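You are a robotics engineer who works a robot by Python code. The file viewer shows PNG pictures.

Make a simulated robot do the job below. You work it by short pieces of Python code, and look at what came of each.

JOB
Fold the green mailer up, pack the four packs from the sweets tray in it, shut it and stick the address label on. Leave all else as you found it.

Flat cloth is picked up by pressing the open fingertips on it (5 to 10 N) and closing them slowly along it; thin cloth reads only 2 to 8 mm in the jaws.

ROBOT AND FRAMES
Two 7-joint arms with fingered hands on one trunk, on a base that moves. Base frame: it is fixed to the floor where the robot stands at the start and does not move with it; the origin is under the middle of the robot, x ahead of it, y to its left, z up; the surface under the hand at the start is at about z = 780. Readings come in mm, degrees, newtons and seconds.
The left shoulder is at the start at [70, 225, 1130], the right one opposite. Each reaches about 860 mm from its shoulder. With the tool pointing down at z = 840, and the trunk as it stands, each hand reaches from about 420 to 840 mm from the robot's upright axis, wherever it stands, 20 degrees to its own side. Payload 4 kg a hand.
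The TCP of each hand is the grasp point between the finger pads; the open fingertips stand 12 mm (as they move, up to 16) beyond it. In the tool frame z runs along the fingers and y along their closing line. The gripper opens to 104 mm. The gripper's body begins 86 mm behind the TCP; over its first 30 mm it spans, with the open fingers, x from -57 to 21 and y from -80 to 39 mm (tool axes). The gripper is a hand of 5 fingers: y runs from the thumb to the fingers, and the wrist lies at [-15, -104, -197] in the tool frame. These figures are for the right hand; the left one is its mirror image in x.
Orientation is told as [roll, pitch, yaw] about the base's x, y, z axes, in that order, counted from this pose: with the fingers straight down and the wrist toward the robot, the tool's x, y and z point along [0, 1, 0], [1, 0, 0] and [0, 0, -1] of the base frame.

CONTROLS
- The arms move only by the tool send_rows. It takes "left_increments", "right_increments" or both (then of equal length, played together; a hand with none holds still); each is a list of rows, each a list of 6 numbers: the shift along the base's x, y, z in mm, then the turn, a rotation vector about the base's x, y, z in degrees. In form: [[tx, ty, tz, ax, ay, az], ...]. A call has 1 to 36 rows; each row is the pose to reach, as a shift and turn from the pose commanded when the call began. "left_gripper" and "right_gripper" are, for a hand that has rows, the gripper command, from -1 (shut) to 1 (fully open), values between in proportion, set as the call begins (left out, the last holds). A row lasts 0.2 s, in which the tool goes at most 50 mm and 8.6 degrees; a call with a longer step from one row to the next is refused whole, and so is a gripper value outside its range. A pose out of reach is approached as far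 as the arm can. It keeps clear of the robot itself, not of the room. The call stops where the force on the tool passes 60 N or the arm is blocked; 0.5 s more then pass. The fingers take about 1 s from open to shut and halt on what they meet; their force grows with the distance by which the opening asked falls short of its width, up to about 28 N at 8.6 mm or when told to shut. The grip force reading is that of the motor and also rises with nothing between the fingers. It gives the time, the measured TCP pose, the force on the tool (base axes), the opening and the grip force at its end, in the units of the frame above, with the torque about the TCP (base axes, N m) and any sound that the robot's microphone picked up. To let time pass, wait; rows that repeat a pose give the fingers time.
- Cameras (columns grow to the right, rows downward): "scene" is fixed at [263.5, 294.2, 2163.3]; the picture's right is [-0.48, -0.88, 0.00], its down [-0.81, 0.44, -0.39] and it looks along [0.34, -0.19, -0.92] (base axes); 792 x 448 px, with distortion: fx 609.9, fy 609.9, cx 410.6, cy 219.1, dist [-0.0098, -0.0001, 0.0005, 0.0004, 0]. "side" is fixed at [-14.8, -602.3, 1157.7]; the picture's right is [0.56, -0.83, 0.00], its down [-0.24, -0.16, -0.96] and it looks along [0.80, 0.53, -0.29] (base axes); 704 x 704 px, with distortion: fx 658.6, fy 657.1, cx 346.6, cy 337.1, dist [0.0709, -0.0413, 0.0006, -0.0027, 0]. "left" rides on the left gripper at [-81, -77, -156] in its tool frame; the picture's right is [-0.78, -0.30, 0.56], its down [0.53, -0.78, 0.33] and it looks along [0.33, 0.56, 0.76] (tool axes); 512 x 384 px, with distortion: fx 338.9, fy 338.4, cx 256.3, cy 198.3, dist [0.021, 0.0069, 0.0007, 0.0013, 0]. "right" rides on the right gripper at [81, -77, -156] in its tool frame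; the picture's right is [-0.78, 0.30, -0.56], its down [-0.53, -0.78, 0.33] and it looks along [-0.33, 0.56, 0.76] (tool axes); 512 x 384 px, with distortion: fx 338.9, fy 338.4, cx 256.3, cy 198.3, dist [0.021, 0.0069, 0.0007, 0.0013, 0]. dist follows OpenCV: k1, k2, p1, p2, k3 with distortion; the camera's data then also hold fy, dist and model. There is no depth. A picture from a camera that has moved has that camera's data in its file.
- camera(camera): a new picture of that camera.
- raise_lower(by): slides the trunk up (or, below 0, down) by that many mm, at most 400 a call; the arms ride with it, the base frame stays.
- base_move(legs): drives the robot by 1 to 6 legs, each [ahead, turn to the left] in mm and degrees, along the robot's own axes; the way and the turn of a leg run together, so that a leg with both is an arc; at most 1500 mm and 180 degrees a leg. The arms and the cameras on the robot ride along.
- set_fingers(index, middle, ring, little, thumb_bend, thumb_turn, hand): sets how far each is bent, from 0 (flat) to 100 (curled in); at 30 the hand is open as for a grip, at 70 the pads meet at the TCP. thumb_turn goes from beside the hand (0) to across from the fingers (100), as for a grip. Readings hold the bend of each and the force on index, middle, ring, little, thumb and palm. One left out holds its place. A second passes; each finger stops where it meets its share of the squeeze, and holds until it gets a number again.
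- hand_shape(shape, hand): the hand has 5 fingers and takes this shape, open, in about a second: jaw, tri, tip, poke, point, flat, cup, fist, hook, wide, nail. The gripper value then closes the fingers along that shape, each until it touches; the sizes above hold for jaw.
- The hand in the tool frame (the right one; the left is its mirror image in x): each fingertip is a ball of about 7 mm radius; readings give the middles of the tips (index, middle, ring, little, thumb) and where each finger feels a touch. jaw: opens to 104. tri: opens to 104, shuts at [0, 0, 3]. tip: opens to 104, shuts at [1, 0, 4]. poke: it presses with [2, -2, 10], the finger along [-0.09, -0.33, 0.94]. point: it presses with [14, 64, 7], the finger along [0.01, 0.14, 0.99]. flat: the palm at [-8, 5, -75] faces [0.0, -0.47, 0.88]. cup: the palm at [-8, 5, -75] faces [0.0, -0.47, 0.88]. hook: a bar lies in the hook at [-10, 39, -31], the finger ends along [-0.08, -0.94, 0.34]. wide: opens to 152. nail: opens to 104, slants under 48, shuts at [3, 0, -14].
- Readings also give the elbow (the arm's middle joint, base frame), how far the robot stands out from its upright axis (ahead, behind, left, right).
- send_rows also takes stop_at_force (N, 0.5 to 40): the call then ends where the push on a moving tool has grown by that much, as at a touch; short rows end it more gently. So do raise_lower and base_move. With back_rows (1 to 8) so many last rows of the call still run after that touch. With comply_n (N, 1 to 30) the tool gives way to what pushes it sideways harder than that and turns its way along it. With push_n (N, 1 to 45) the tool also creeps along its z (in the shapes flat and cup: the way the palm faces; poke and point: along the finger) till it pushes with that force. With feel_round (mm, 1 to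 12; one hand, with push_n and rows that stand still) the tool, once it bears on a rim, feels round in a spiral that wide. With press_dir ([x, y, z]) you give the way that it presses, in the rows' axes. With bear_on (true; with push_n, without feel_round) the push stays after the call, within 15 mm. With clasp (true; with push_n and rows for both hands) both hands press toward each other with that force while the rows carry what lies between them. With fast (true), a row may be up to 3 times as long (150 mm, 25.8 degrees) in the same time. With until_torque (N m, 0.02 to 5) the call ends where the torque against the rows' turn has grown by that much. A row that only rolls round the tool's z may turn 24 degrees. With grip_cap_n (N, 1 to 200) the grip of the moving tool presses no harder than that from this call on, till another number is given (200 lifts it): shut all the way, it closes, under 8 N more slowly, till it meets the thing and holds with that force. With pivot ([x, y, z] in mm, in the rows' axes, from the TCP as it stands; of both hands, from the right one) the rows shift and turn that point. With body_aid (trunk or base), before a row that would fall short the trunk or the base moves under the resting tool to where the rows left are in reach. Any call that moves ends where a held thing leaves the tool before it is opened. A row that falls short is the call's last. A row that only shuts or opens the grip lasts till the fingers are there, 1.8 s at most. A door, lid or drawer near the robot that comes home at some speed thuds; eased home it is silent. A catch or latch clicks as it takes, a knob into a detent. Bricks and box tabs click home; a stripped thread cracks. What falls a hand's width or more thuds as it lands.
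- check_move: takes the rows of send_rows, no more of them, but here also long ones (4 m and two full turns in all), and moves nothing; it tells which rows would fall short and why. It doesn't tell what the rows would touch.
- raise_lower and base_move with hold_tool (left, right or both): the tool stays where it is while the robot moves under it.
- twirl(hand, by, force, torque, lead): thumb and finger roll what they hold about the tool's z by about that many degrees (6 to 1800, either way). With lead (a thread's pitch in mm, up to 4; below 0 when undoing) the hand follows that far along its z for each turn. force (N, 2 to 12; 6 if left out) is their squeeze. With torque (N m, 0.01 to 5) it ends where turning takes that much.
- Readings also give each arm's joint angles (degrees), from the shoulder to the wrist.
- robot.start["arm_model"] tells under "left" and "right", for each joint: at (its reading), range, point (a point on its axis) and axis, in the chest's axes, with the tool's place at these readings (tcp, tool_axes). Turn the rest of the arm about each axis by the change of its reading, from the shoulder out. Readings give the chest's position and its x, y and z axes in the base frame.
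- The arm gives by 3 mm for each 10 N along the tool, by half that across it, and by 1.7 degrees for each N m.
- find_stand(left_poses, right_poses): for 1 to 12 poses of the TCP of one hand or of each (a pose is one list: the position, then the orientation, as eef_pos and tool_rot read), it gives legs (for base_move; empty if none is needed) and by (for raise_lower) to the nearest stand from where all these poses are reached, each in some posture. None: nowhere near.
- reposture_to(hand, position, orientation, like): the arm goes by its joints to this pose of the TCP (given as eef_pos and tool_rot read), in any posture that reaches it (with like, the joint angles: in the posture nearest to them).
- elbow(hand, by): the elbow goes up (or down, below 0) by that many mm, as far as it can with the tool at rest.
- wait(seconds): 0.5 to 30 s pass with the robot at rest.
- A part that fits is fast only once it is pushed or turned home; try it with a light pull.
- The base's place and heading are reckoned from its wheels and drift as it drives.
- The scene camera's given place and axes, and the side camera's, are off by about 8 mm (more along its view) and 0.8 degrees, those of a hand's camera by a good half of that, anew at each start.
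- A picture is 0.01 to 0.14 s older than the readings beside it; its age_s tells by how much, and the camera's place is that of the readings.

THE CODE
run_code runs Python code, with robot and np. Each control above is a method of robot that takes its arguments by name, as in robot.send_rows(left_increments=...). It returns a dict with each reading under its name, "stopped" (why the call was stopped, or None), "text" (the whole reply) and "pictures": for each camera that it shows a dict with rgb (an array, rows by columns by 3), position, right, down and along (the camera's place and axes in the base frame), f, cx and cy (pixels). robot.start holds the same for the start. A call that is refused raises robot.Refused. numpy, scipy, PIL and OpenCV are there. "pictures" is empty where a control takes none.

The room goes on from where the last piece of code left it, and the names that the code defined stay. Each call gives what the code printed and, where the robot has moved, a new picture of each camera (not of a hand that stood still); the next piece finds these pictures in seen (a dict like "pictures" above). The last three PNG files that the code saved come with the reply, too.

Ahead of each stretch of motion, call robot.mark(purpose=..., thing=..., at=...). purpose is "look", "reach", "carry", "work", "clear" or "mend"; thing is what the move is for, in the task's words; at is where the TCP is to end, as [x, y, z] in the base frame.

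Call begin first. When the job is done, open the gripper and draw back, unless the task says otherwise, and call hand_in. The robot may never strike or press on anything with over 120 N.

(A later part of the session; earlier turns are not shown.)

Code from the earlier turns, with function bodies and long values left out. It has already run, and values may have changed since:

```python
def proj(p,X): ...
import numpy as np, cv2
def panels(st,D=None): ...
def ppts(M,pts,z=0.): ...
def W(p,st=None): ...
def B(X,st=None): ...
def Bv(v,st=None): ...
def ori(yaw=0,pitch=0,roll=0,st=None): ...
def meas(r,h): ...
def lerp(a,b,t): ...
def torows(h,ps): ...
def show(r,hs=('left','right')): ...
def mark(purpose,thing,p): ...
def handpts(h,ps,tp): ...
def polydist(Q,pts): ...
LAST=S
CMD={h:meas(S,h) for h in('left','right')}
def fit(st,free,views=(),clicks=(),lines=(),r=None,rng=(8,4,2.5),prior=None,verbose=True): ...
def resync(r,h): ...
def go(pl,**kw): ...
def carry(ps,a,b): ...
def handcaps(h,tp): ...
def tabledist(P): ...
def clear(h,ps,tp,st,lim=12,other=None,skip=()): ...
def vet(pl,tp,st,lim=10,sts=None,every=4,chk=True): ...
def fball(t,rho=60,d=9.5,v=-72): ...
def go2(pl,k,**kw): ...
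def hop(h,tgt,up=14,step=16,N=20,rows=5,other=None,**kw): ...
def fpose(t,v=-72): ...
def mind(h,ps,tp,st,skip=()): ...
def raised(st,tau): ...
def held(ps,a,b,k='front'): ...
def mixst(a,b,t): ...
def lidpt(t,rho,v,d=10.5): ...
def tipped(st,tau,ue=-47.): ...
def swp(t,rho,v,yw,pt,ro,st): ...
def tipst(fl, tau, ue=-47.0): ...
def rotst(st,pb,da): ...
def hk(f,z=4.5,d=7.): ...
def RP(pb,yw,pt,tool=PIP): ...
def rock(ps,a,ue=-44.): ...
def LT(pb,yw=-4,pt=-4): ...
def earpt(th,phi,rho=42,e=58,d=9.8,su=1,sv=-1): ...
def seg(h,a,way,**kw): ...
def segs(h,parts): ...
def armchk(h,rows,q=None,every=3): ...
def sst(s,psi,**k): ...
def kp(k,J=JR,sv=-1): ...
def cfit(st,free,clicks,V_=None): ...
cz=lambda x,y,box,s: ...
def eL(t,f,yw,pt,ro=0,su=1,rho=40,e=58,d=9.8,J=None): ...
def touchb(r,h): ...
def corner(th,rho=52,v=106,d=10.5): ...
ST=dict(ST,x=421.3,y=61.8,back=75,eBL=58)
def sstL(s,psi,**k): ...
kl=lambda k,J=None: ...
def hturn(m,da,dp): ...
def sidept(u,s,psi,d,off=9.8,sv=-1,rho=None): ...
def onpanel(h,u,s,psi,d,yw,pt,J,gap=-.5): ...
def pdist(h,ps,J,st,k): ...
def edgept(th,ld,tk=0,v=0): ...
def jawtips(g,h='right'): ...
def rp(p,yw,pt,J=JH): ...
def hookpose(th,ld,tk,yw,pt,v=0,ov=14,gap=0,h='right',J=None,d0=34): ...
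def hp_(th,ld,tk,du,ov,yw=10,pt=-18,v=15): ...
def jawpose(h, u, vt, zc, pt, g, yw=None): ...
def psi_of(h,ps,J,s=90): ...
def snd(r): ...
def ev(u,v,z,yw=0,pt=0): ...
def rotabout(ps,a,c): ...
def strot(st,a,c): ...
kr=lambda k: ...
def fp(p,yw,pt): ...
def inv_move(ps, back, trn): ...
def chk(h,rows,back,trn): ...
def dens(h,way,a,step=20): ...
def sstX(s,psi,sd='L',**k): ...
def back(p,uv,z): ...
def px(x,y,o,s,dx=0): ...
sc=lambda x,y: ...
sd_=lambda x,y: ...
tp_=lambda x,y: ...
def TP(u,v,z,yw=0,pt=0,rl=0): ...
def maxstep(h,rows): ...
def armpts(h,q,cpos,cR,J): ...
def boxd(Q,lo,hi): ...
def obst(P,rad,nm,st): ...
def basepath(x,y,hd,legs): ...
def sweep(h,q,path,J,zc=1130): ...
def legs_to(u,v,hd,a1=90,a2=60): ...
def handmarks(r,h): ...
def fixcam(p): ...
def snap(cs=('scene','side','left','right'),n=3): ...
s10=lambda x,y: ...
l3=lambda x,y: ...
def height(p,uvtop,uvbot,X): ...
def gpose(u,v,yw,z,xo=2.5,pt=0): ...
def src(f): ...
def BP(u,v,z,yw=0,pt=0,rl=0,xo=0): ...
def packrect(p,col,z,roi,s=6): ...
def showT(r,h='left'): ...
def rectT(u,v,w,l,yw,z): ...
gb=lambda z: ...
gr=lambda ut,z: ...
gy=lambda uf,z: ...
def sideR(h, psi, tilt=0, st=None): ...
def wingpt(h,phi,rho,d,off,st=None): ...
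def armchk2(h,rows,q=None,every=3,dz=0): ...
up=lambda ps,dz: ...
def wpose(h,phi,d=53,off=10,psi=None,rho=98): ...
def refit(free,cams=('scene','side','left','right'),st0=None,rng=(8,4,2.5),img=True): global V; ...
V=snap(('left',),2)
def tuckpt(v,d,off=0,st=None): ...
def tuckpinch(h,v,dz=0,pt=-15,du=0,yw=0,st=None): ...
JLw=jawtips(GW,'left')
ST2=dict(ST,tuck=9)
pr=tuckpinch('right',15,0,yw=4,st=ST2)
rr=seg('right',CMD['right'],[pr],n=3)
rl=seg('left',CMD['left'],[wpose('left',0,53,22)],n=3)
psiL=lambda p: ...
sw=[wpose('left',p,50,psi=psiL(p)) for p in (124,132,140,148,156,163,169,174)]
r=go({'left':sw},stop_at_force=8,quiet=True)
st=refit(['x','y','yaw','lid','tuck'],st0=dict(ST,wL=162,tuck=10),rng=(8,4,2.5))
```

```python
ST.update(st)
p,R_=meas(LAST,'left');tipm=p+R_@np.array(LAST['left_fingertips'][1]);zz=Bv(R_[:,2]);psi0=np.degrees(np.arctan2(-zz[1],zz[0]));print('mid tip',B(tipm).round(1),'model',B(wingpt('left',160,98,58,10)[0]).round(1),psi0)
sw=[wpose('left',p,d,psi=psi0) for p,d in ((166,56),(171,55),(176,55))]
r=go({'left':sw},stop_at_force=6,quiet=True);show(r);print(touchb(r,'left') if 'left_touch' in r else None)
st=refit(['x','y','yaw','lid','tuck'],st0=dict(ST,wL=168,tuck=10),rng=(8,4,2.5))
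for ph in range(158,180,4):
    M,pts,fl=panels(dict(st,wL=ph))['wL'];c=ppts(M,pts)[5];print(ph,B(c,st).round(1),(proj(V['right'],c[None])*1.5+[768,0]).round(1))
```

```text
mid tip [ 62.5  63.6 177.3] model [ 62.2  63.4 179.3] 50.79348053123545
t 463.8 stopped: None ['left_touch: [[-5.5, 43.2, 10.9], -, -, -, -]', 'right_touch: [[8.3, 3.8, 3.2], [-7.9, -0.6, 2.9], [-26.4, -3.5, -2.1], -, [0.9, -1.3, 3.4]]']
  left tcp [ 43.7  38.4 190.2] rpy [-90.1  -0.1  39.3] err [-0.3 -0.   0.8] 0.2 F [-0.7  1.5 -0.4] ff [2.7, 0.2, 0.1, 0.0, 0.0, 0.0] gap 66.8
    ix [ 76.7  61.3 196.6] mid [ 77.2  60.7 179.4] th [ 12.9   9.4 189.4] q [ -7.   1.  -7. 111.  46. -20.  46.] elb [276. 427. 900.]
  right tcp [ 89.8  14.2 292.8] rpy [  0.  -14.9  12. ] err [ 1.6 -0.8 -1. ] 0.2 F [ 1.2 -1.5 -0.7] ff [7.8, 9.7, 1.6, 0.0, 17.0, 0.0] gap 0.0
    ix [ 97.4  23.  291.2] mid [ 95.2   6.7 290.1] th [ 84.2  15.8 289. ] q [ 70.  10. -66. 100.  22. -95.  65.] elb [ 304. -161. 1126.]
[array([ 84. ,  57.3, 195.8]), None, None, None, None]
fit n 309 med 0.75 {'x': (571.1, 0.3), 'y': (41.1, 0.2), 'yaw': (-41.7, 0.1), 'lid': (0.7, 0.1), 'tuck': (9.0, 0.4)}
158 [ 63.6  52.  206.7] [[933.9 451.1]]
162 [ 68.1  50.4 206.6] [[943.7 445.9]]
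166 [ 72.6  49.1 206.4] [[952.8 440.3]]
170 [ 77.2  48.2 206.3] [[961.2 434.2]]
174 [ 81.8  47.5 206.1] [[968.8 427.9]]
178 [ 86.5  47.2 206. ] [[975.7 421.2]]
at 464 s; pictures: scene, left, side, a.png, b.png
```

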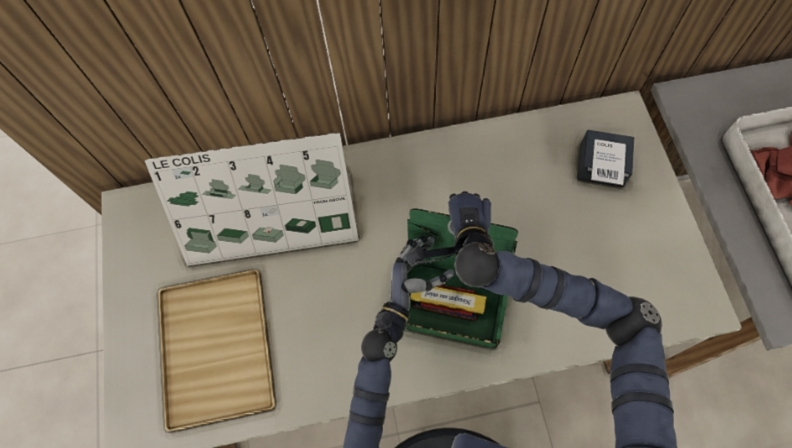

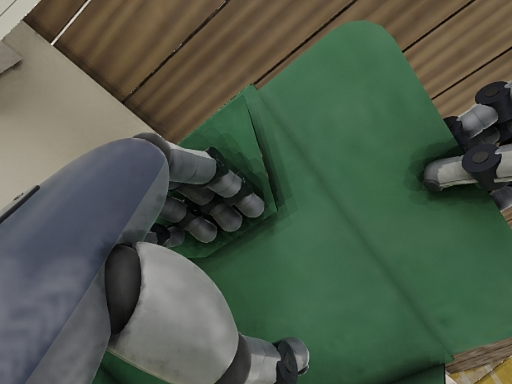

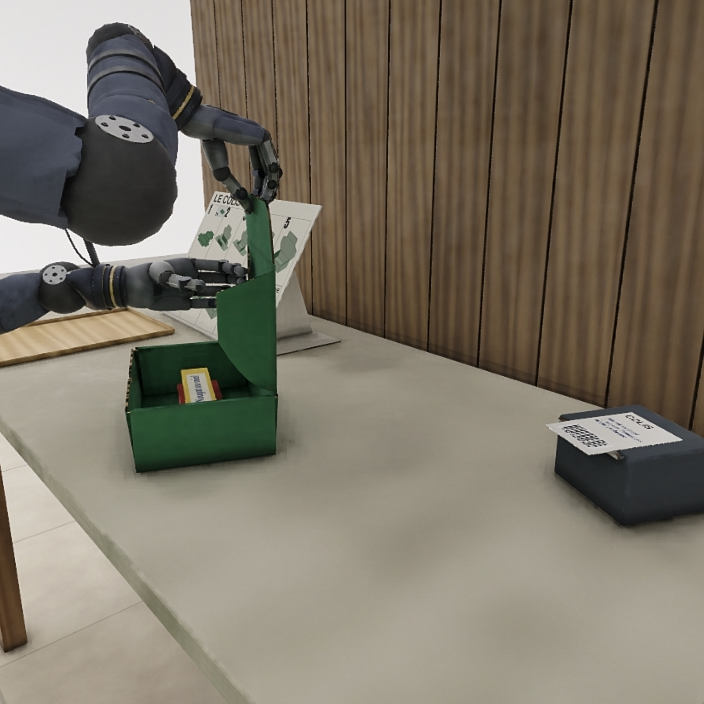

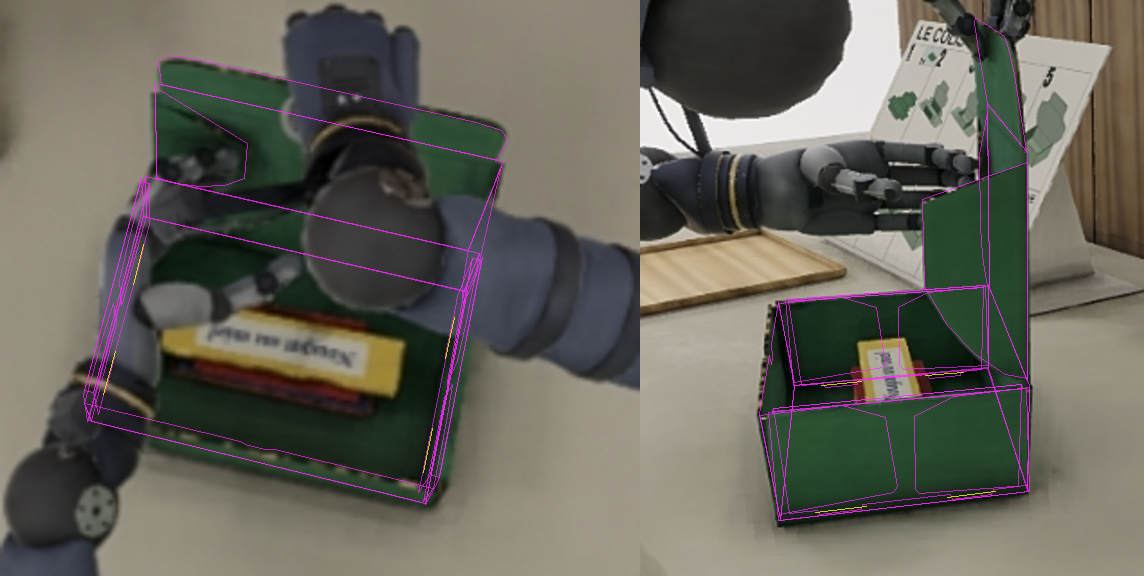

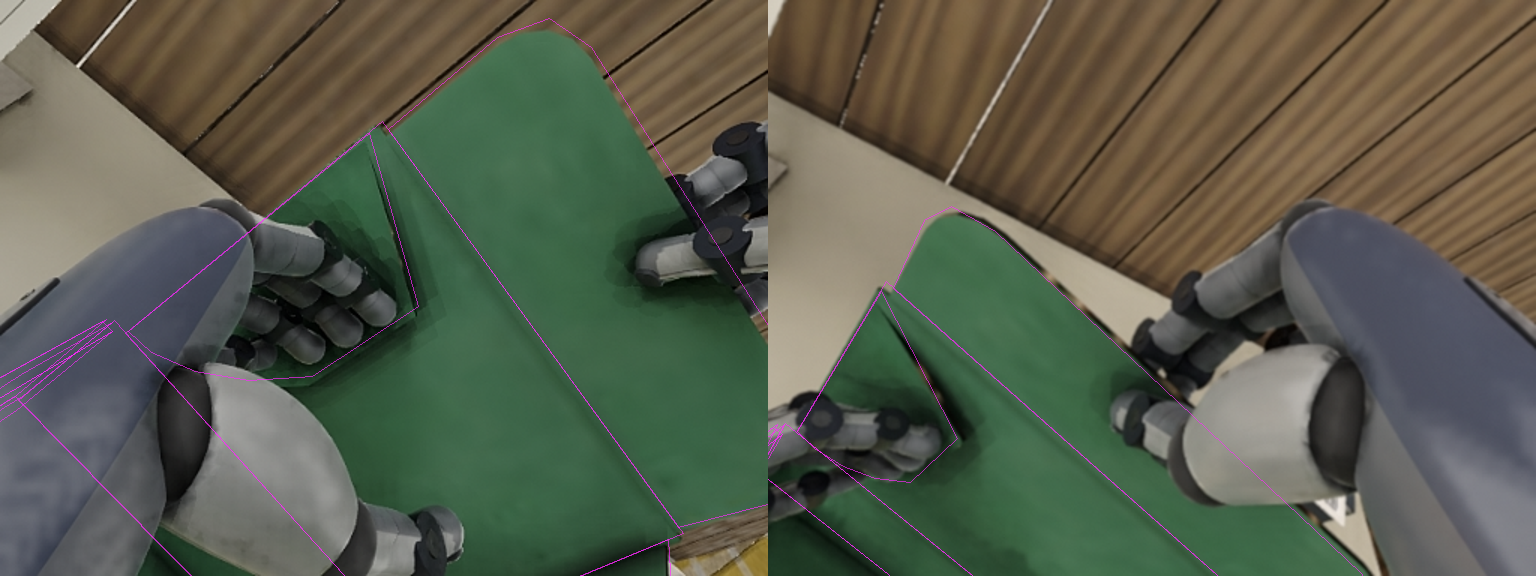

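```python
st=fit(dict(st,x=566,y=41,yaw=-40.3,lid=-1),['x','y','yaw','lid','tuck'],[V[c] for c in V],rng=(5,3,2));ST.update({k:float(v) for k,v in st.items()})
p,R_=meas(LAST,'left');zz=Bv(R_[:,2]);psi0=np.degrees(np.arctan2(-zz[1],zz[0]))
rows=[wpose('left',p,55,psi=psi0) for p in (160,146,132,118,104,94)]+[wpose('left',88,55,22,psi=psi0),wpose('left',88,58,42,psi=psi0)]
print(maxstep('left',rows),robot.check_move(left_increments=torows('left',rows))['text'][:30])
mark('clear','green mailer (left wing)',rows[-1][0])
r=go({'left':rows},quiet=True);show(r)
st=refit(['x','y','yaw','lid','tuck'],st0=dict(ST,wL=92),rng=(8,4,2.5))
for ph in range(80,104,4):
    M,pts,fl=panels(dict(st,wL=ph))['wL'];c=ppts(M,pts)[5];print(ph,B(c,st).round(1),(proj(V['left'],c[None])*1.5).round(1))
```

```text
fit n 293 med 0.75 {'x': (570.6, 0.3), 'y': (41.0, 0.2), 'yaw': (-41.6, 0.1), 'lid': (0.7, 0.1), 'tuck': (8.7, 0.4)}
(np.float64(20.2), np.float64(0.1)) every row is in reach
left fin
t 466.0 stopped: None ['right_touch: [[8.0, 3.0, 3.3], [-7.7, -0.4, 3.3], [-24.5, -3.8, -1.4], -, [0.9, -0.7, 2.8]]']
  left tcp [  0.6 136.2 191.2] rpy [-90.1  -0.1  42.2] err [1.5 1.5 0.8] 0.2 F [ 0.3 -0.4  0.3] ff [0.0, 0.1, 0.0, 0.0, 0.0, 0.0] gap 67.5
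    ix [ 34.  159.9 197.5] mid [ 32.9 160.1 180.4] th [-28.8 105.7 190.4] q [-10.  27.  -7. 113.  63. -10.  52.] elb [336. 557. 936.]
  right tcp [ 81.9  13.8 292.6] rpy [  0.  -14.8  15.1] err [ 1.4 -0.1 -1.2] 0.2 F [ 0.6  1.  -0.7] ff [8.3, 9.2, 0.8, 0.1, 18.0, 0.0] gap 0.0
    ix [ 89.  23. 291.] mid [ 88.5   7.9 290. ] th [ 76.4  15.5 288.9] q [ 70.  10. -66. 100.  22. -95.  65.] elb [ 304. -161. 1126.]
fit n 337 med 0.91 {'x': (569.5, 0.2), 'y': (40.2, 0.2), 'yaw': (-39.9, 0.1), 'lid': (1.9, 0.1), 'tuck': (5.9, 0.4)}
80 [ 19.8 126.2 206.7] [[450.4 380.4]]
84 [ 19.2 121.6 206.7] [[457.7 390.5]]
88 [ 18.8 116.9 206.7] [[465.1 400.2]]
92 [ 18.8 112.2 206.7] [[472.4 409.3]]
96 [ 19.2 107.5 206.7] [[479.6 417.8]]
100 [ 19.8 102.8 206.7] [[486.6 425.7]]
at 466 s; pictures: scene, left, side, a.png, b.png
```

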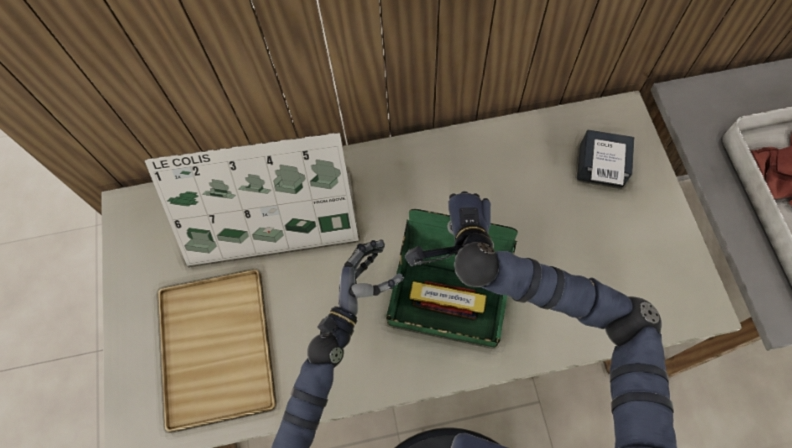

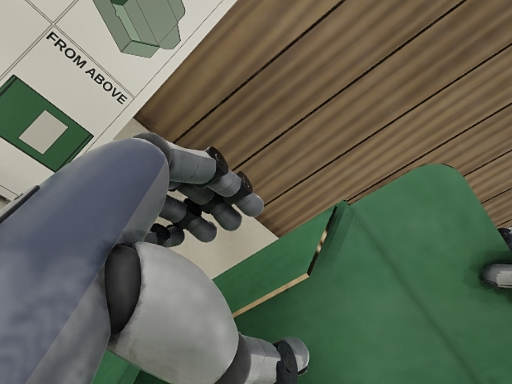

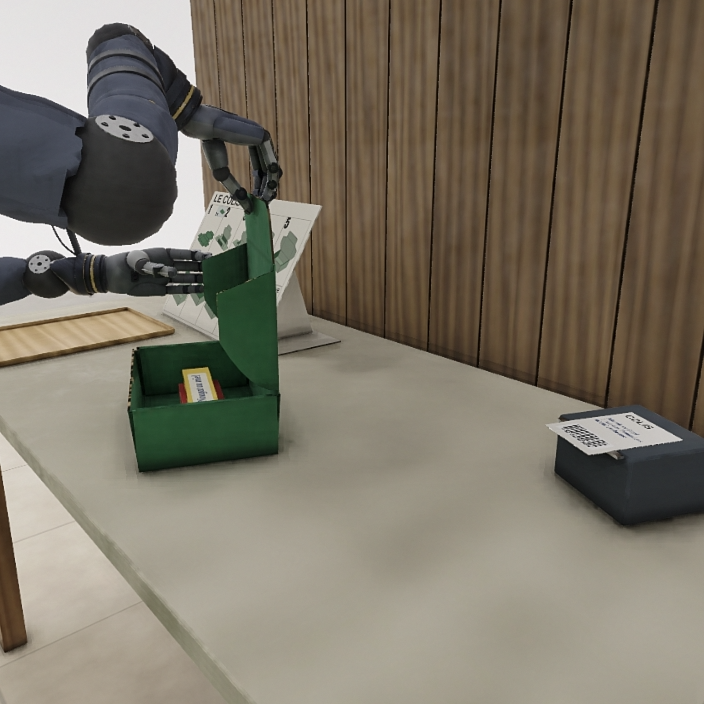

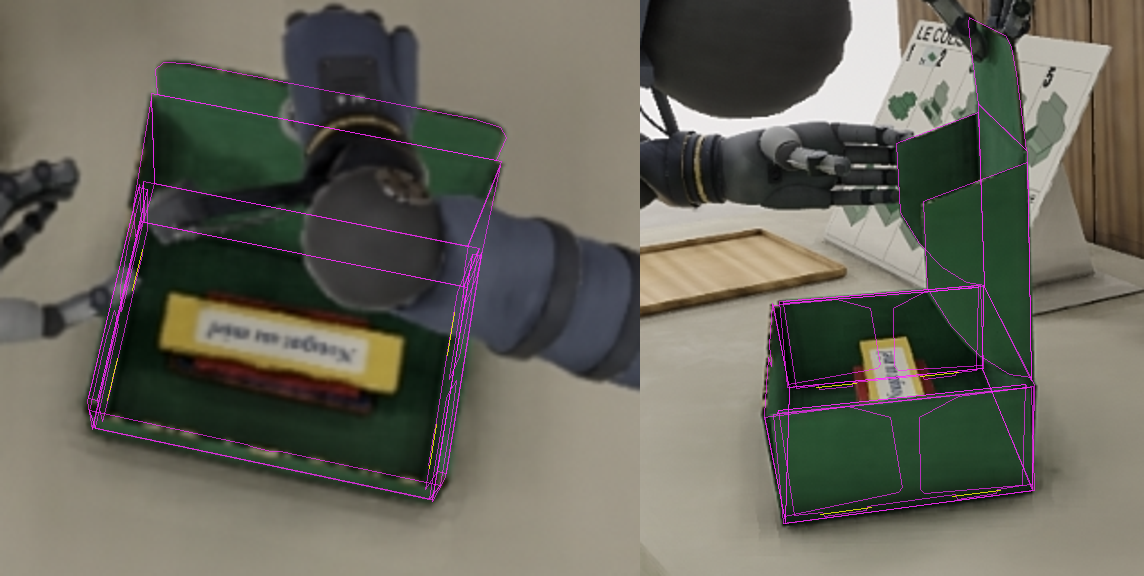

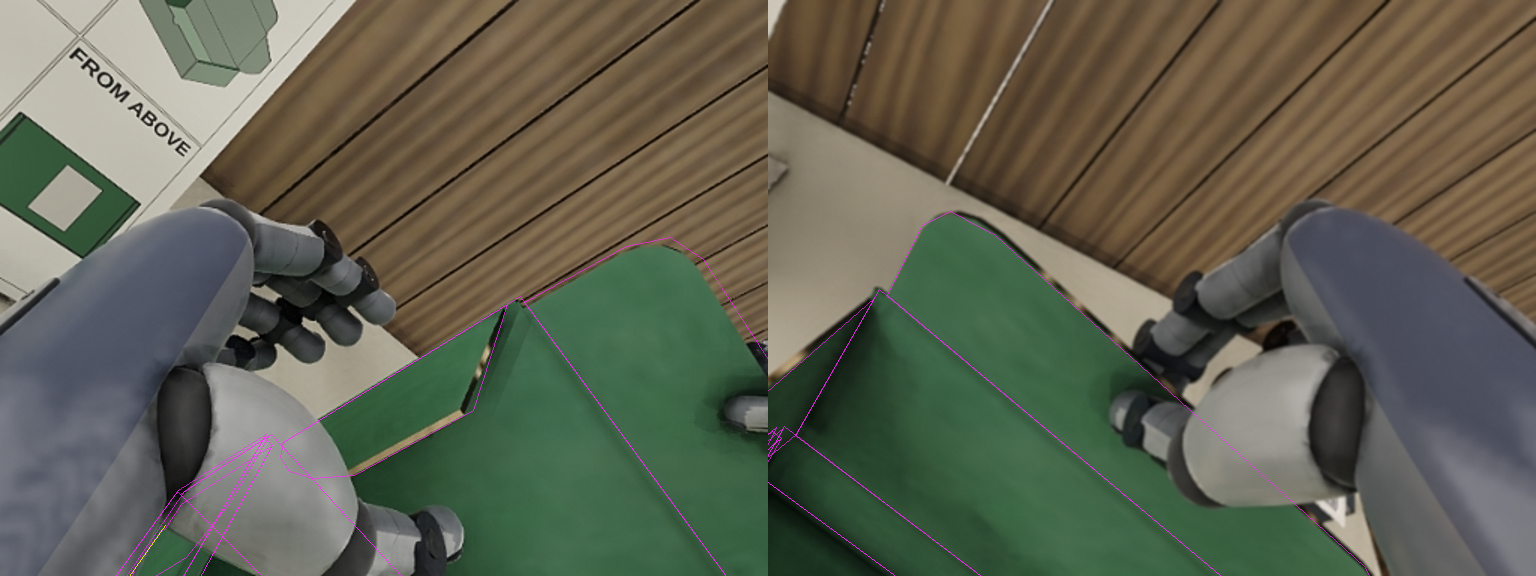

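```python
st=fit(dict(st,wL=92),['x','y','yaw','lid','tuck','front'],[V[c] for c in V],rng=(5,3,2));ST.update({k:float(v) for k,v in st.items()})
def SB(beta,theta,st=None):
    s=dict(st or ST);s['lid']=180-s['back']-beta;s['tuck']=theta;return s
def lidpt(v,s_,off,st):
    M,pts,fl=panels(st)['lid'];P=np.array([B(p,st) for p in ppts(M,pts)])
    i=np.argsort(np.hypot(P[:,0]-84.8,P[:,2]-77.6));h_=P[i[:2]].mean(0);c_=P[i[-2:]].mean(0);e=(c_-h_);e[1]=0;e/=np.linalg.norm(e);n=np.array([e[2],0,-e[0]])
    q=c_-e*s_+n*off;q[1]=v;return W(q,st)
s=SB(30,98);print(B(lidpt(0,0,0,s)),B(lidpt(0,158.6,0,s)),B(lidpt(0,0,10,s)),B(tuckpt(0,0,0,s)),B(tuckpt(0,72,0,s)),B(tuckpt(0,72,10,s)))
M,pts,fl=panels(ST)['front'];print(np.array([B(p) for p in ppts(M,pts)]).round(1))
JL1=jawtips(1,'left');print(JL1.round(1))
def lpose(beta,s_,pt,v=10,off=10,yw=0):
    R_=ori(yw,pt,0,ST);return (lidpt(v,s_,off,SB(beta,59))-R_@JL1[1],R_)
def dists(h,ps,J,st,ks=('tuck','lid')):
    P,rad,nm=handpts(h,ps,J);nm=np.array(nm);o={}
    for k in ks:
        M,pts,fl=panels(st)[k];d=polydist((P-M[:3,3])@M[:3,:3],pts)-rad
        j=np.argsort(d);seen_=[];
        for i in j:
            if nm[i] not in [a for a,_ in seen_]: seen_.append((str(nm[i]),round(float(d[i]))))
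            if len(seen_)==3: break
        o[k]=seen_
    return o
for beta in (93,80,65,55,45):
    for pt in (-10,5,15):
        print(beta,pt,dists('left',lpose(beta,22,pt),JL1,SB(beta,59)))
```

```text
fit n 333 med 0.87 {'x': (568.3, 0.2), 'y': (40.2, 0.2), 'yaw': (-39.8, 0.1), 'lid': (1.6, 0.1), 'tuck': (5.9, 0.4), 'front': (86.3, 0.3)}
[-52.56  -0.   156.87] [84.79 -0.   77.57] [-47.56   0.   165.53] [-52.56  -0.   156.87] [-79.53  -0.    90.11] [-88.8   -0.    93.86]
[[ -81.4  122.6    0. ]
 [ -86.3  122.6   76.1]
 [ -86.3   12.    76.1]
 [ -85.8    6.    67.1]
 [ -85.8   -6.    67.1]
 [ -86.3  -12.    76.1]
 [ -86.3 -122.6   76.1]
 [ -81.4 -122.6    0. ]]
[[ -6.  59.   3.]
 [ 11.  59.   4.]
 [ 28.  60.   0.]
 [ 43.  57. -19.]
 [ -0. -60.   2.]]
93 -10 {'tuck': [('ixM', -9), ('lit', -5), ('ringM', -5)], 'lid': [('ixM', -9), ('lit', -7), ('ix', -6)]}
93 5 {'tuck': [('ixM', -3), ('lit', 1), ('ringM', 2)], 'lid': [('ixM', -5), ('ix', -2), ('lit', -1)]}
93 15 {'tuck': [('ixM', 0), ('lit', 5), ('ix', 5)], 'lid': [('ixM', -1), ('mid', 0), ('ix', 1)]}
80 -10 {'tuck': [('ixM', -4), ('lit', 0), ('ringM', 1)], 'lid': [('ixM', -6), ('ix', -2), ('lit', -1)]}
80 5 {'tuck': [('ixM', 1), ('ix', 6), ('lit', 6)], 'lid': [('ixM', 0), ('mid', 1), ('ix', 1)]}
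80 15 {'tuck': [('ixM', 5), ('ix', 8), ('lit', 10)], 'lid': [('mid', 1), ('ix', 1), ('ixM', 2)]}
65 -10 {'tuck': [('ixM', 1), ('ix', 6), ('lit', 6)], 'lid': [('ixM', 0), ('mid', 1), ('ix', 1)]}
65 5 {'tuck': [('ixM', 7), ('ix', 10), ('lit', 12)], 'lid': [('mid', 1), ('ix', 1), ('ring', 3)]}
65 15 {'tuck': [('ixM', 10), ('ix', 12), ('midM', 15)], 'lid': [('mid', 1), ('ix', 1), ('ring', 4)]}
55 -10 {'tuck': [('ixM', 5), ('ix', 8), ('lit', 10)], 'lid': [('mid', 1), ('ix', 1), ('ixM', 2)]}
55 5 {'tuck': [('ixM', 10), ('ix', 12), ('midM', 15)], 'lid': [('mid', 0), ('ix', 1), ('ring', 4)]}
55 15 {'tuck': [('ixM', 13), ('ix', 15), ('mid', 17)], 'lid': [('mid', 0), ('ix', 1), ('ring', 4)]}
45 -10 {'tuck': [('ixM', 9), ('ix', 11), ('midM', 13)], 'lid': [('mid', 0), ('ix', 1), ('ring', 4)]}
45 5 {'tuck': [('ixM', 13), ('ix', 15), ('mid', 17)], 'lid': [('mid', 0), ('ix', 1), ('ring', 4)]}
45 15 {'tuck': [('ixM', 16), ('ix', 16), ('mid', 17)], 'lid': [('mid', 0), ('ix', 1), ('ring', 4)]}
at 466 s; pictures: none, as the robot has not moved
```

```python
p,R_=meas(LAST,'right');PT_=np.array([0,0.8,3.3]);pp=CMD['right'][0]+CMD['right'][1]@PT_
print('pinch pt',B(pp).round(1),'model',B(tuckpt(B(pp)[1],54.5,1.5)).round(1))
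v0=B(pp)[1]
def fpose(th,be=None,d0=54.5):
    if be is None: be=np.interp(th,[6,25,70,110],[91,88,92,99])
    R_=ori(np.interp(th,[6,35],[13.3,5]),np.interp(th,[6,30,110],[-15,-31,-81]),0,ST)
    return (tuckpt(v0,d0,1.5,SB(be,th))-R_@PT_,R_)
ths=[9,13,18,24,30,36,42,48,54,60,66,72,78,84,90,96,101,105,108]
fr=[fpose(t) for t in ths]
print(maxstep('right',fr),robot.check_move(right_increments=torows('right',fr))['text'][:200])
waitL=(W([50,215,290],ST),ori(-12,-3,0,ST));cl=CMD['left']
wayL=[(W([5,175,215],ST),lerp(cl,waitL,.22)[1]),(W([25,205,255],ST),lerp(cl,waitL,.6)[1]),waitL]
rowsL=seg('left',cl,wayL,n=len(ths));print(maxstep('left',rowsL))
JRc=jawtips(-1,'right')
for t,a,b in zip(ths,rowsL,fr):
    s=SB(np.interp(t,[6,25,70,110],[91,88,92,99]),t)
    print(t,B(a[0]).round(),clear('left',a,JL1,s,lim=14),B(b[0]).round(),clear('right',b,JRc,s,lim=20,other=('left',a,JL1),skip=('tuck',)))
appr=seg('left',waitL,[up(lpose(93,22,6,v=90,off=24),70),lpose(93,22,8,off=20)],step=30)
phA=[lpose(b,np.interp(b,[38,93],[30,22]),np.interp(b,[38,93],[0,8])) for b in np.arange(88,37,-10.)]
print(robot.check_move(left_increments=torows('left',rowsL+appr+phA))['text'][:400])
for a in appr: print(B(a[0]).round(),clear('left',a,JL1,SB(93,59),lim=12))
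for b,a in zip(np.arange(88,37,-10.),phA):
    P,rad,nm=handpts('left',a,JL1);nm=np.array(nm);M,pts,fl=panels(SB(b,59))['tuck'];d=polydist((P-M[:3,3])@M[:3,:3],pts)-rad
    print(b,{n:round(float(d[nm==n].min())) for n in ('palm','thP','thM','th','ixP')})
```

```text
pinch pt [ 83.7  13.6 290.8] model [ 83.8  13.6 290.6]
(np.float64(9.3), np.float64(4.4)) every row is in reach
right fingertips at the last pose, as now bent (base frame): [[625.0, 20.0, 1018.0], [616.0, 8.0, 1014.0], [601.0, -4.0, 1013.0], [583.0, -10.0, 1019.0], [618.0, 19.0, 1005.0]]
(np.float64(10.1), np.float64(6.6))
9 [  4. 143. 194.] [] [ 78.  13. 293.] []
13 [  3. 151. 198.] [] [ 72.  13. 292.] []
18 [  3. 159. 203.] [] [ 64.  13. 291.] []
24 [  3. 167. 208.] [] [ 55.  13. 288.] []
30 [  5. 175. 215.] [] [ 51.  13. 286.] []
36 [  8. 180. 221.] [] [ 48.  13. 283.] []
42 [ 11. 186. 227.] [] [ 45.  13. 279.] []
48 [ 14. 192. 234.] [] [ 43.  13. 276.] []
54 [ 17. 197. 241.] [] [ 41.  13. 272.] []
60 [ 21. 201. 248.] [] [ 39.  13. 267.] []
66 [ 25. 205. 255.] [] [ 38.  13. 262.] []
72 [ 29. 208. 261.] [] [ 38.  13. 258.] []
78 [ 32. 210. 267.] [] [ 39.  13. 253.] []
84 [ 36. 212. 272.] [] [ 40.  13. 248.] []
90 [ 39. 213. 277.] [] [ 43.  13. 243.] []
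96 [ 43. 214. 281.] [] [ 45.  13. 237.] []
101 [ 45. 215. 285.] [] [ 47.  13. 233.] []
105 [ 48. 215. 288.] [] [ 50.  13. 229.] []
108 [ 50. 215. 290.] [] [ 51.  13. 227.] []
left hand would fall short: row 27, 28, 29, 30, 31, 32, 33, 34, 35 (row 27: the arm would meet the other arm; short by 8.0 mm and 0.0 degrees; another posture of the arm reaches the last pose; with body_aid the robot looks for a place from which the rows are in reach)
left fingertips at the last pose, as now bent (base frame): [[542.0, 53.0, 948.0], [553.0, 66.0, 948.0], [564.0, 79.0, 952.0], [574
[ 51. 199. 291.] []
[ 53. 178. 292.] []
[ 55. 152. 292.] []
[ 57. 123. 293.] []
[ 58.  93. 293.] []
[ 58.  63. 290.] []
[ 57.  39. 274.] []
[ 56.  21. 255.] []
[ 55.   8. 238.] ['ixM-lid:9', 'ixM-tuck:9']
[ 54.  -1. 225.] ['ixM-lid:6', 'ixM-tuck:7']
88.0 {'palm': 36, 'thP': 22, 'thM': 26, 'th': 36, 'ixP': 8}
78.0 {'palm': 44, 'thP': 21, 'thM': 20, 'th': 25, 'ixP': 10}
68.0 {'palm': 50, 'thP': 25, 'thM': 16, 'th': 18, 'ixP': 13}
58.0 {'palm': 54, 'thP': 34, 'thM': 15, 'th': 15, 'ixP': 17}
48.0 {'palm': 56, 'thP': 46, 'thM': 21, 'th': 14, 'ixP': 21}
38.0 {'palm': 59, 'thP': 59, 'thM': 33, 'th': 19, 'ixP': 26}
at 466 s; pictures: scene, side
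```

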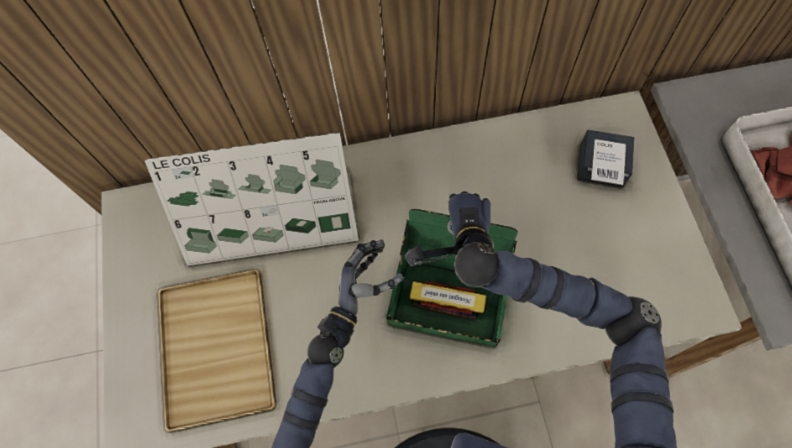

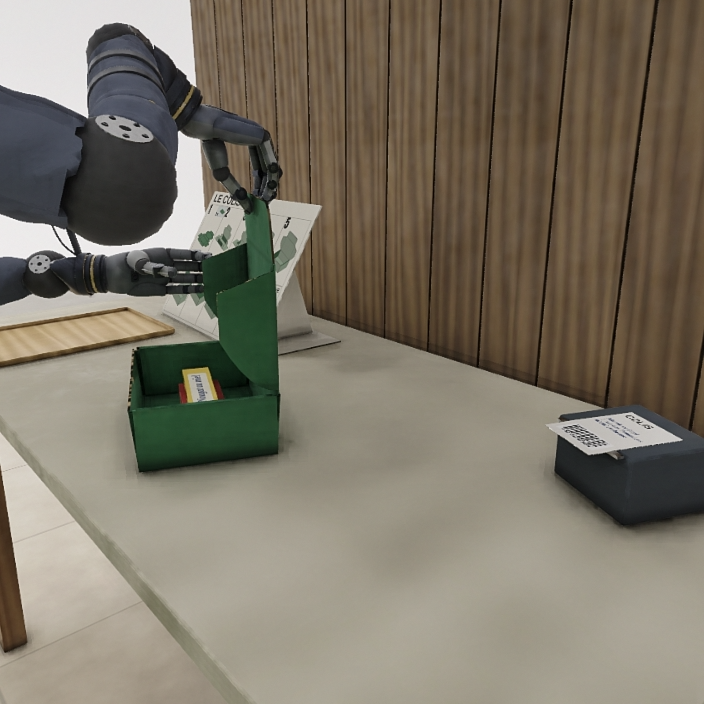

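```python
mark('work','green mailer (tuck flap)',fr[-1][0])
r=go({'left':rowsL[:10],'right':fr[:10]},left_gripper=1,quiet=True);show(r);print(touchb(r,'right') if 'right_touch' in r else None)
st=refit(['x','y','yaw','lid','tuck'],st0=SB(91,60),rng=(8,4,2.5))
```

```text
t 468.5 stopped: None ['right_touch: [[7.9, 3.8, 3.2], [-10.1, 2.0, 3.3], [-26.9, 0.6, 0.2], -, [1.3, -0.8, 2.5]]']
  left tcp [ 20.6 201.3 250. ] rpy [-42.4 -12.5  13.2] err [-0.5  0.   1.7] 0.2 F [0.4 0.2 0.2] ff [0.1, 0.1, 0.1, 0.1, 0.1, 0.0] gap 101.6
    ix [ 77.  207.9 264.5] mid [ 77.5 220.6 252.5] th [-35.7 186.8 235.1] q [ 17.  57. -13. 113.  69. -44.  40.] elb [ 487.  614. 1058.]
  right tcp [ 37.2  13.  273.2] rpy [ -0.  -50.4   5.3] err [-1.8 -0.4  6.1] 0.7 F [-2.5 -1.8 10.8] ff [11.6, 9.9, 3.5, 0.0, 18.7, 0.0] gap 0.0
    ix [ 44.1  21.2 276.5] mid [ 45.6   2.7 274.5] th [ 35.5  13.1 267.9] q [  66.    9.  -92.  111.  -22. -106.   87.] elb [ 299. -150. 1093.]
[array([ 41.3,  21.3, 274.1]), array([ 41.9,   3.2, 272.6]), array([ 40.2, -13.8, 273.5]), None, array([ 38.5,  14.4, 271. ])]
fit n 360 med 0.98 {'x': (570.0, 0.2), 'y': (39.1, 0.2), 'yaw': (-40.9, 0.1), 'lid': (5.7, 0.1), 'tuck': (41.1, 0.3)}
at 468 s; pictures: scene, right, left, side, a.png, b.png
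```

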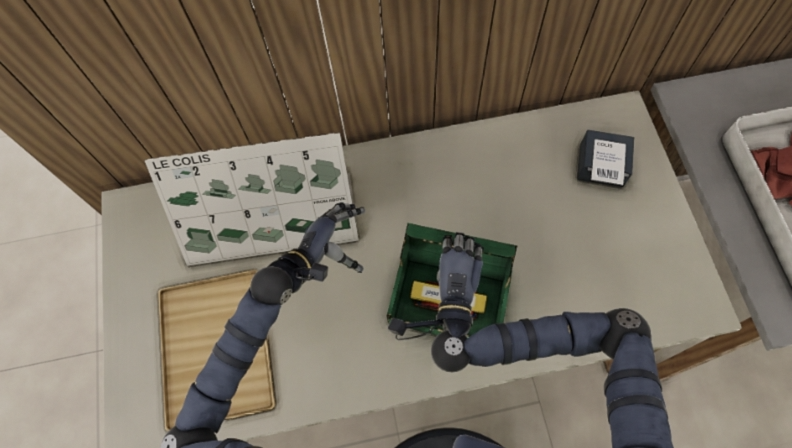

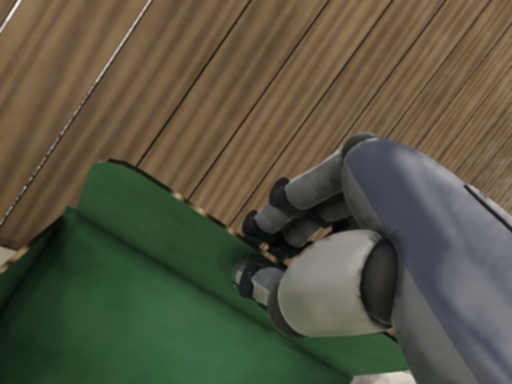

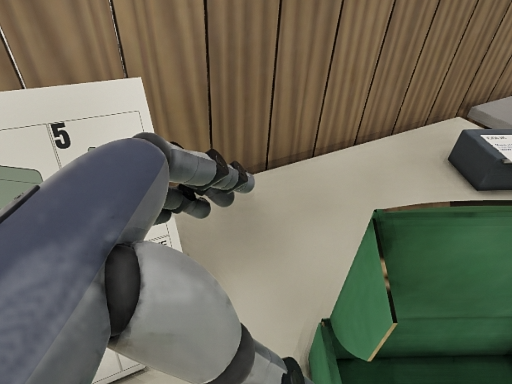

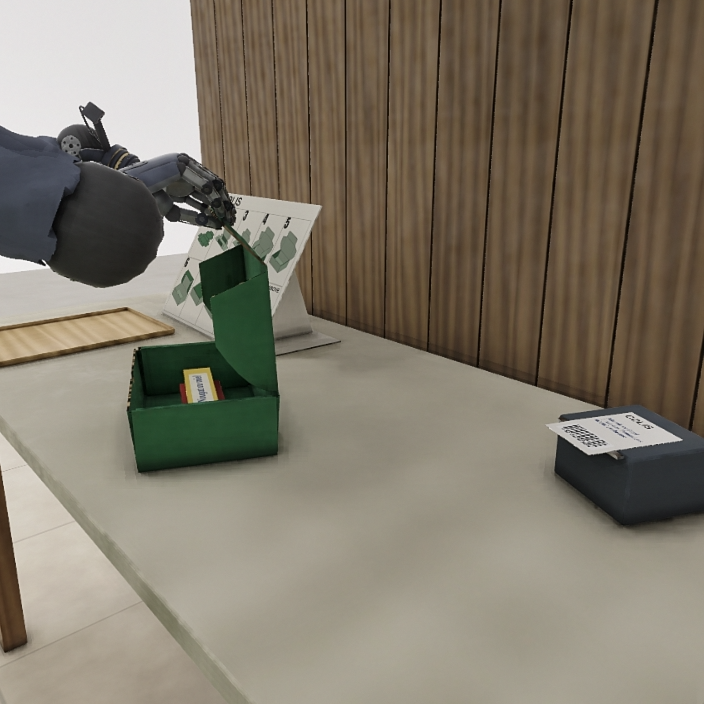

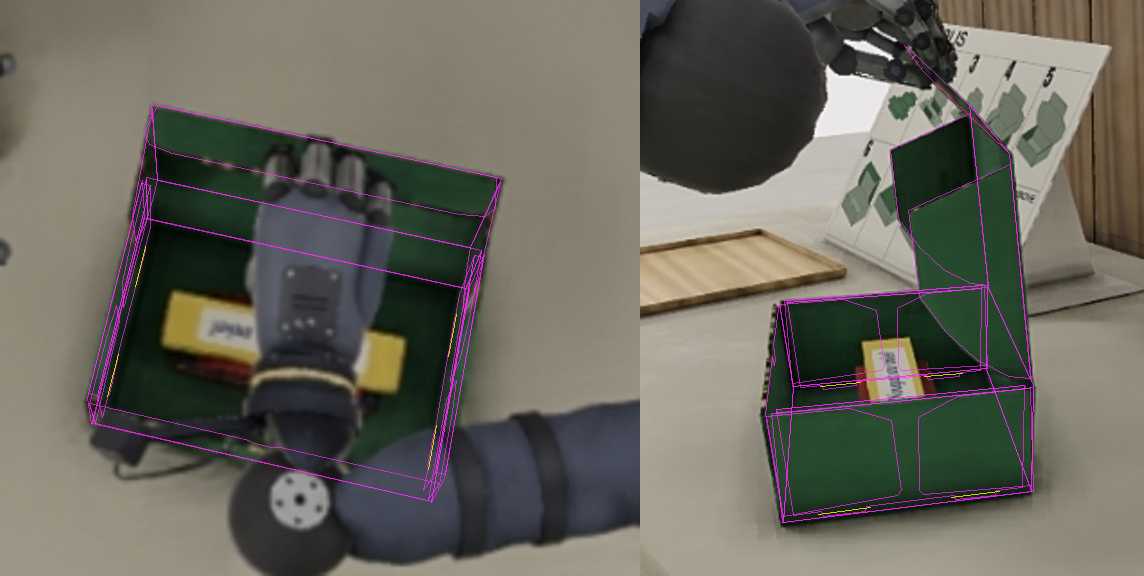

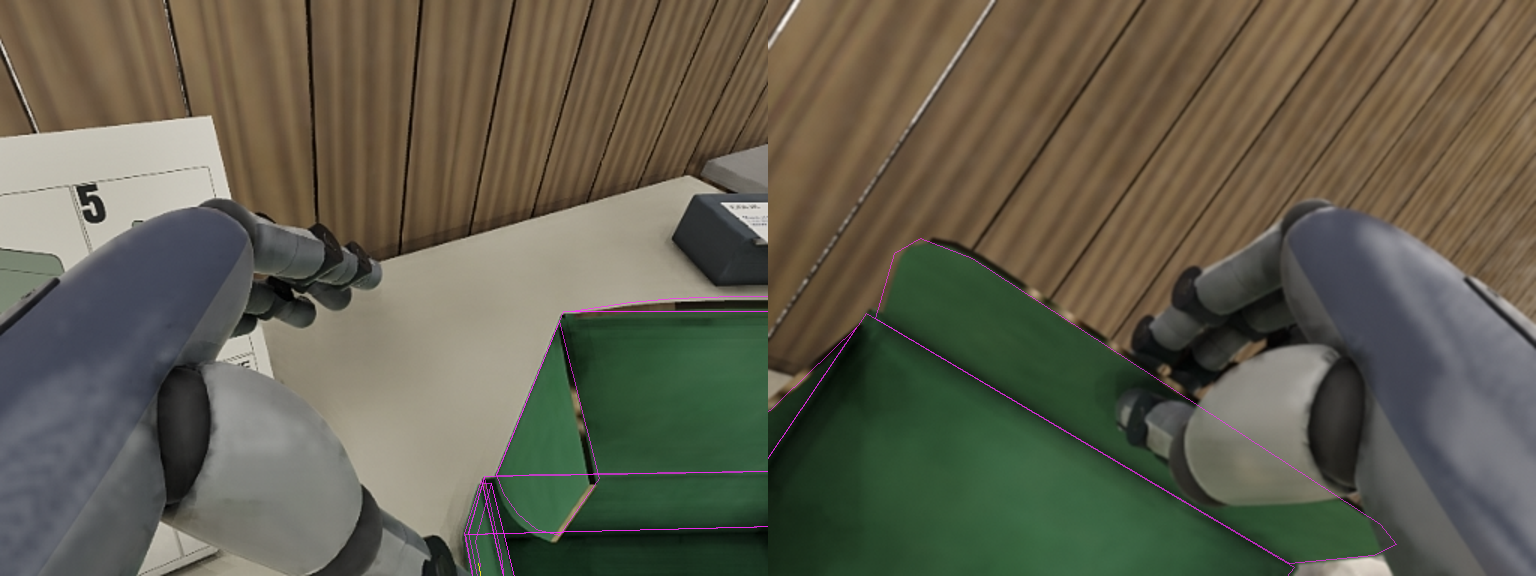

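```python
ST.update({k:st[k] for k in('x','y','yaw')})
print(r['right_contact_torque'] if 'right_contact_torque' in r else [k for k in r if 'torq' in k])
fr2=[fpose(t) for t in ths[10:]]
print(robot.check_move(right_increments=torows('right',fr2),left_increments=torows('left',rowsL[10:]))['text'][:60])
r=go({'left':rowsL[10:],'right':fr2},quiet=True);show(r);print(touchb(r,'right') if 'right_touch' in r else None)
st=refit(['x','y','yaw','lid','tuck'],st0=SB(97,100),rng=(10,5,2.5))
```

```text
['left_torque', 'right_torque']
every row is in reach
left fingertips at the last pose, as n
t 471.6 stopped: None ['right_touch: [[6.9, 1.5, 4.9], [-12.6, 2.1, 6.5], [-27.0, 0.1, 0.7], [-41.2, -1.4, -10.7], [-0.5, -2.0, 0.7]]']
  left tcp [ 42.5 215.4 290.9] rpy [ -0.1  -3.  -10.9] err [-1.2 -0.3  0.9] 0.1 F [0.2 0.1 0. ] ff [0.0, 0.1, 0.1, 0.0, 0.1, 0.0] gap 101.6
    ix [ 98.6 198.4 291.1] mid [102.6 215.4 290.2] th [-16.2 227.1 285.5] q [ 56.  49. -37. 104.  61. -81.  17.] elb [ 579.  524. 1120.]
  right tcp [ 49.9  14.5 231.7] rpy [ -0.7 -80.    6. ] err [-1.4  1.1  4.9] 0.4 F [-0.5  1.   5.6] ff [9.0, 11.9, 3.6, 0.3, 18.9, 0.0] gap 0.0
    ix [ 54.6  21.7 237. ] mid [ 57.4   1.4 237.6] th [ 50.5  14.5 225.2] q [ 50.   7. -98.  89. -66. -98.  98.] elb [ 260. -117. 1018.]
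[array([ 54.3,  21.8, 232.3]), array([ 57.8,   2.6, 232.7]), array([ 53. , -12.3, 231.7]), array([ 42.9, -27.5, 232.3]), array([ 50.2,  14. , 229.6])]
fit n 484 med 0.96 {'x': (568.9, 0.2), 'y': (39.9, 0.1), 'yaw': (-40.2, 0.1), 'lid': (-6.2, 0.1), 'tuck': (103.0, 0.2)}
at 472 s; pictures: scene, right, left, side, a.png, b.png
```

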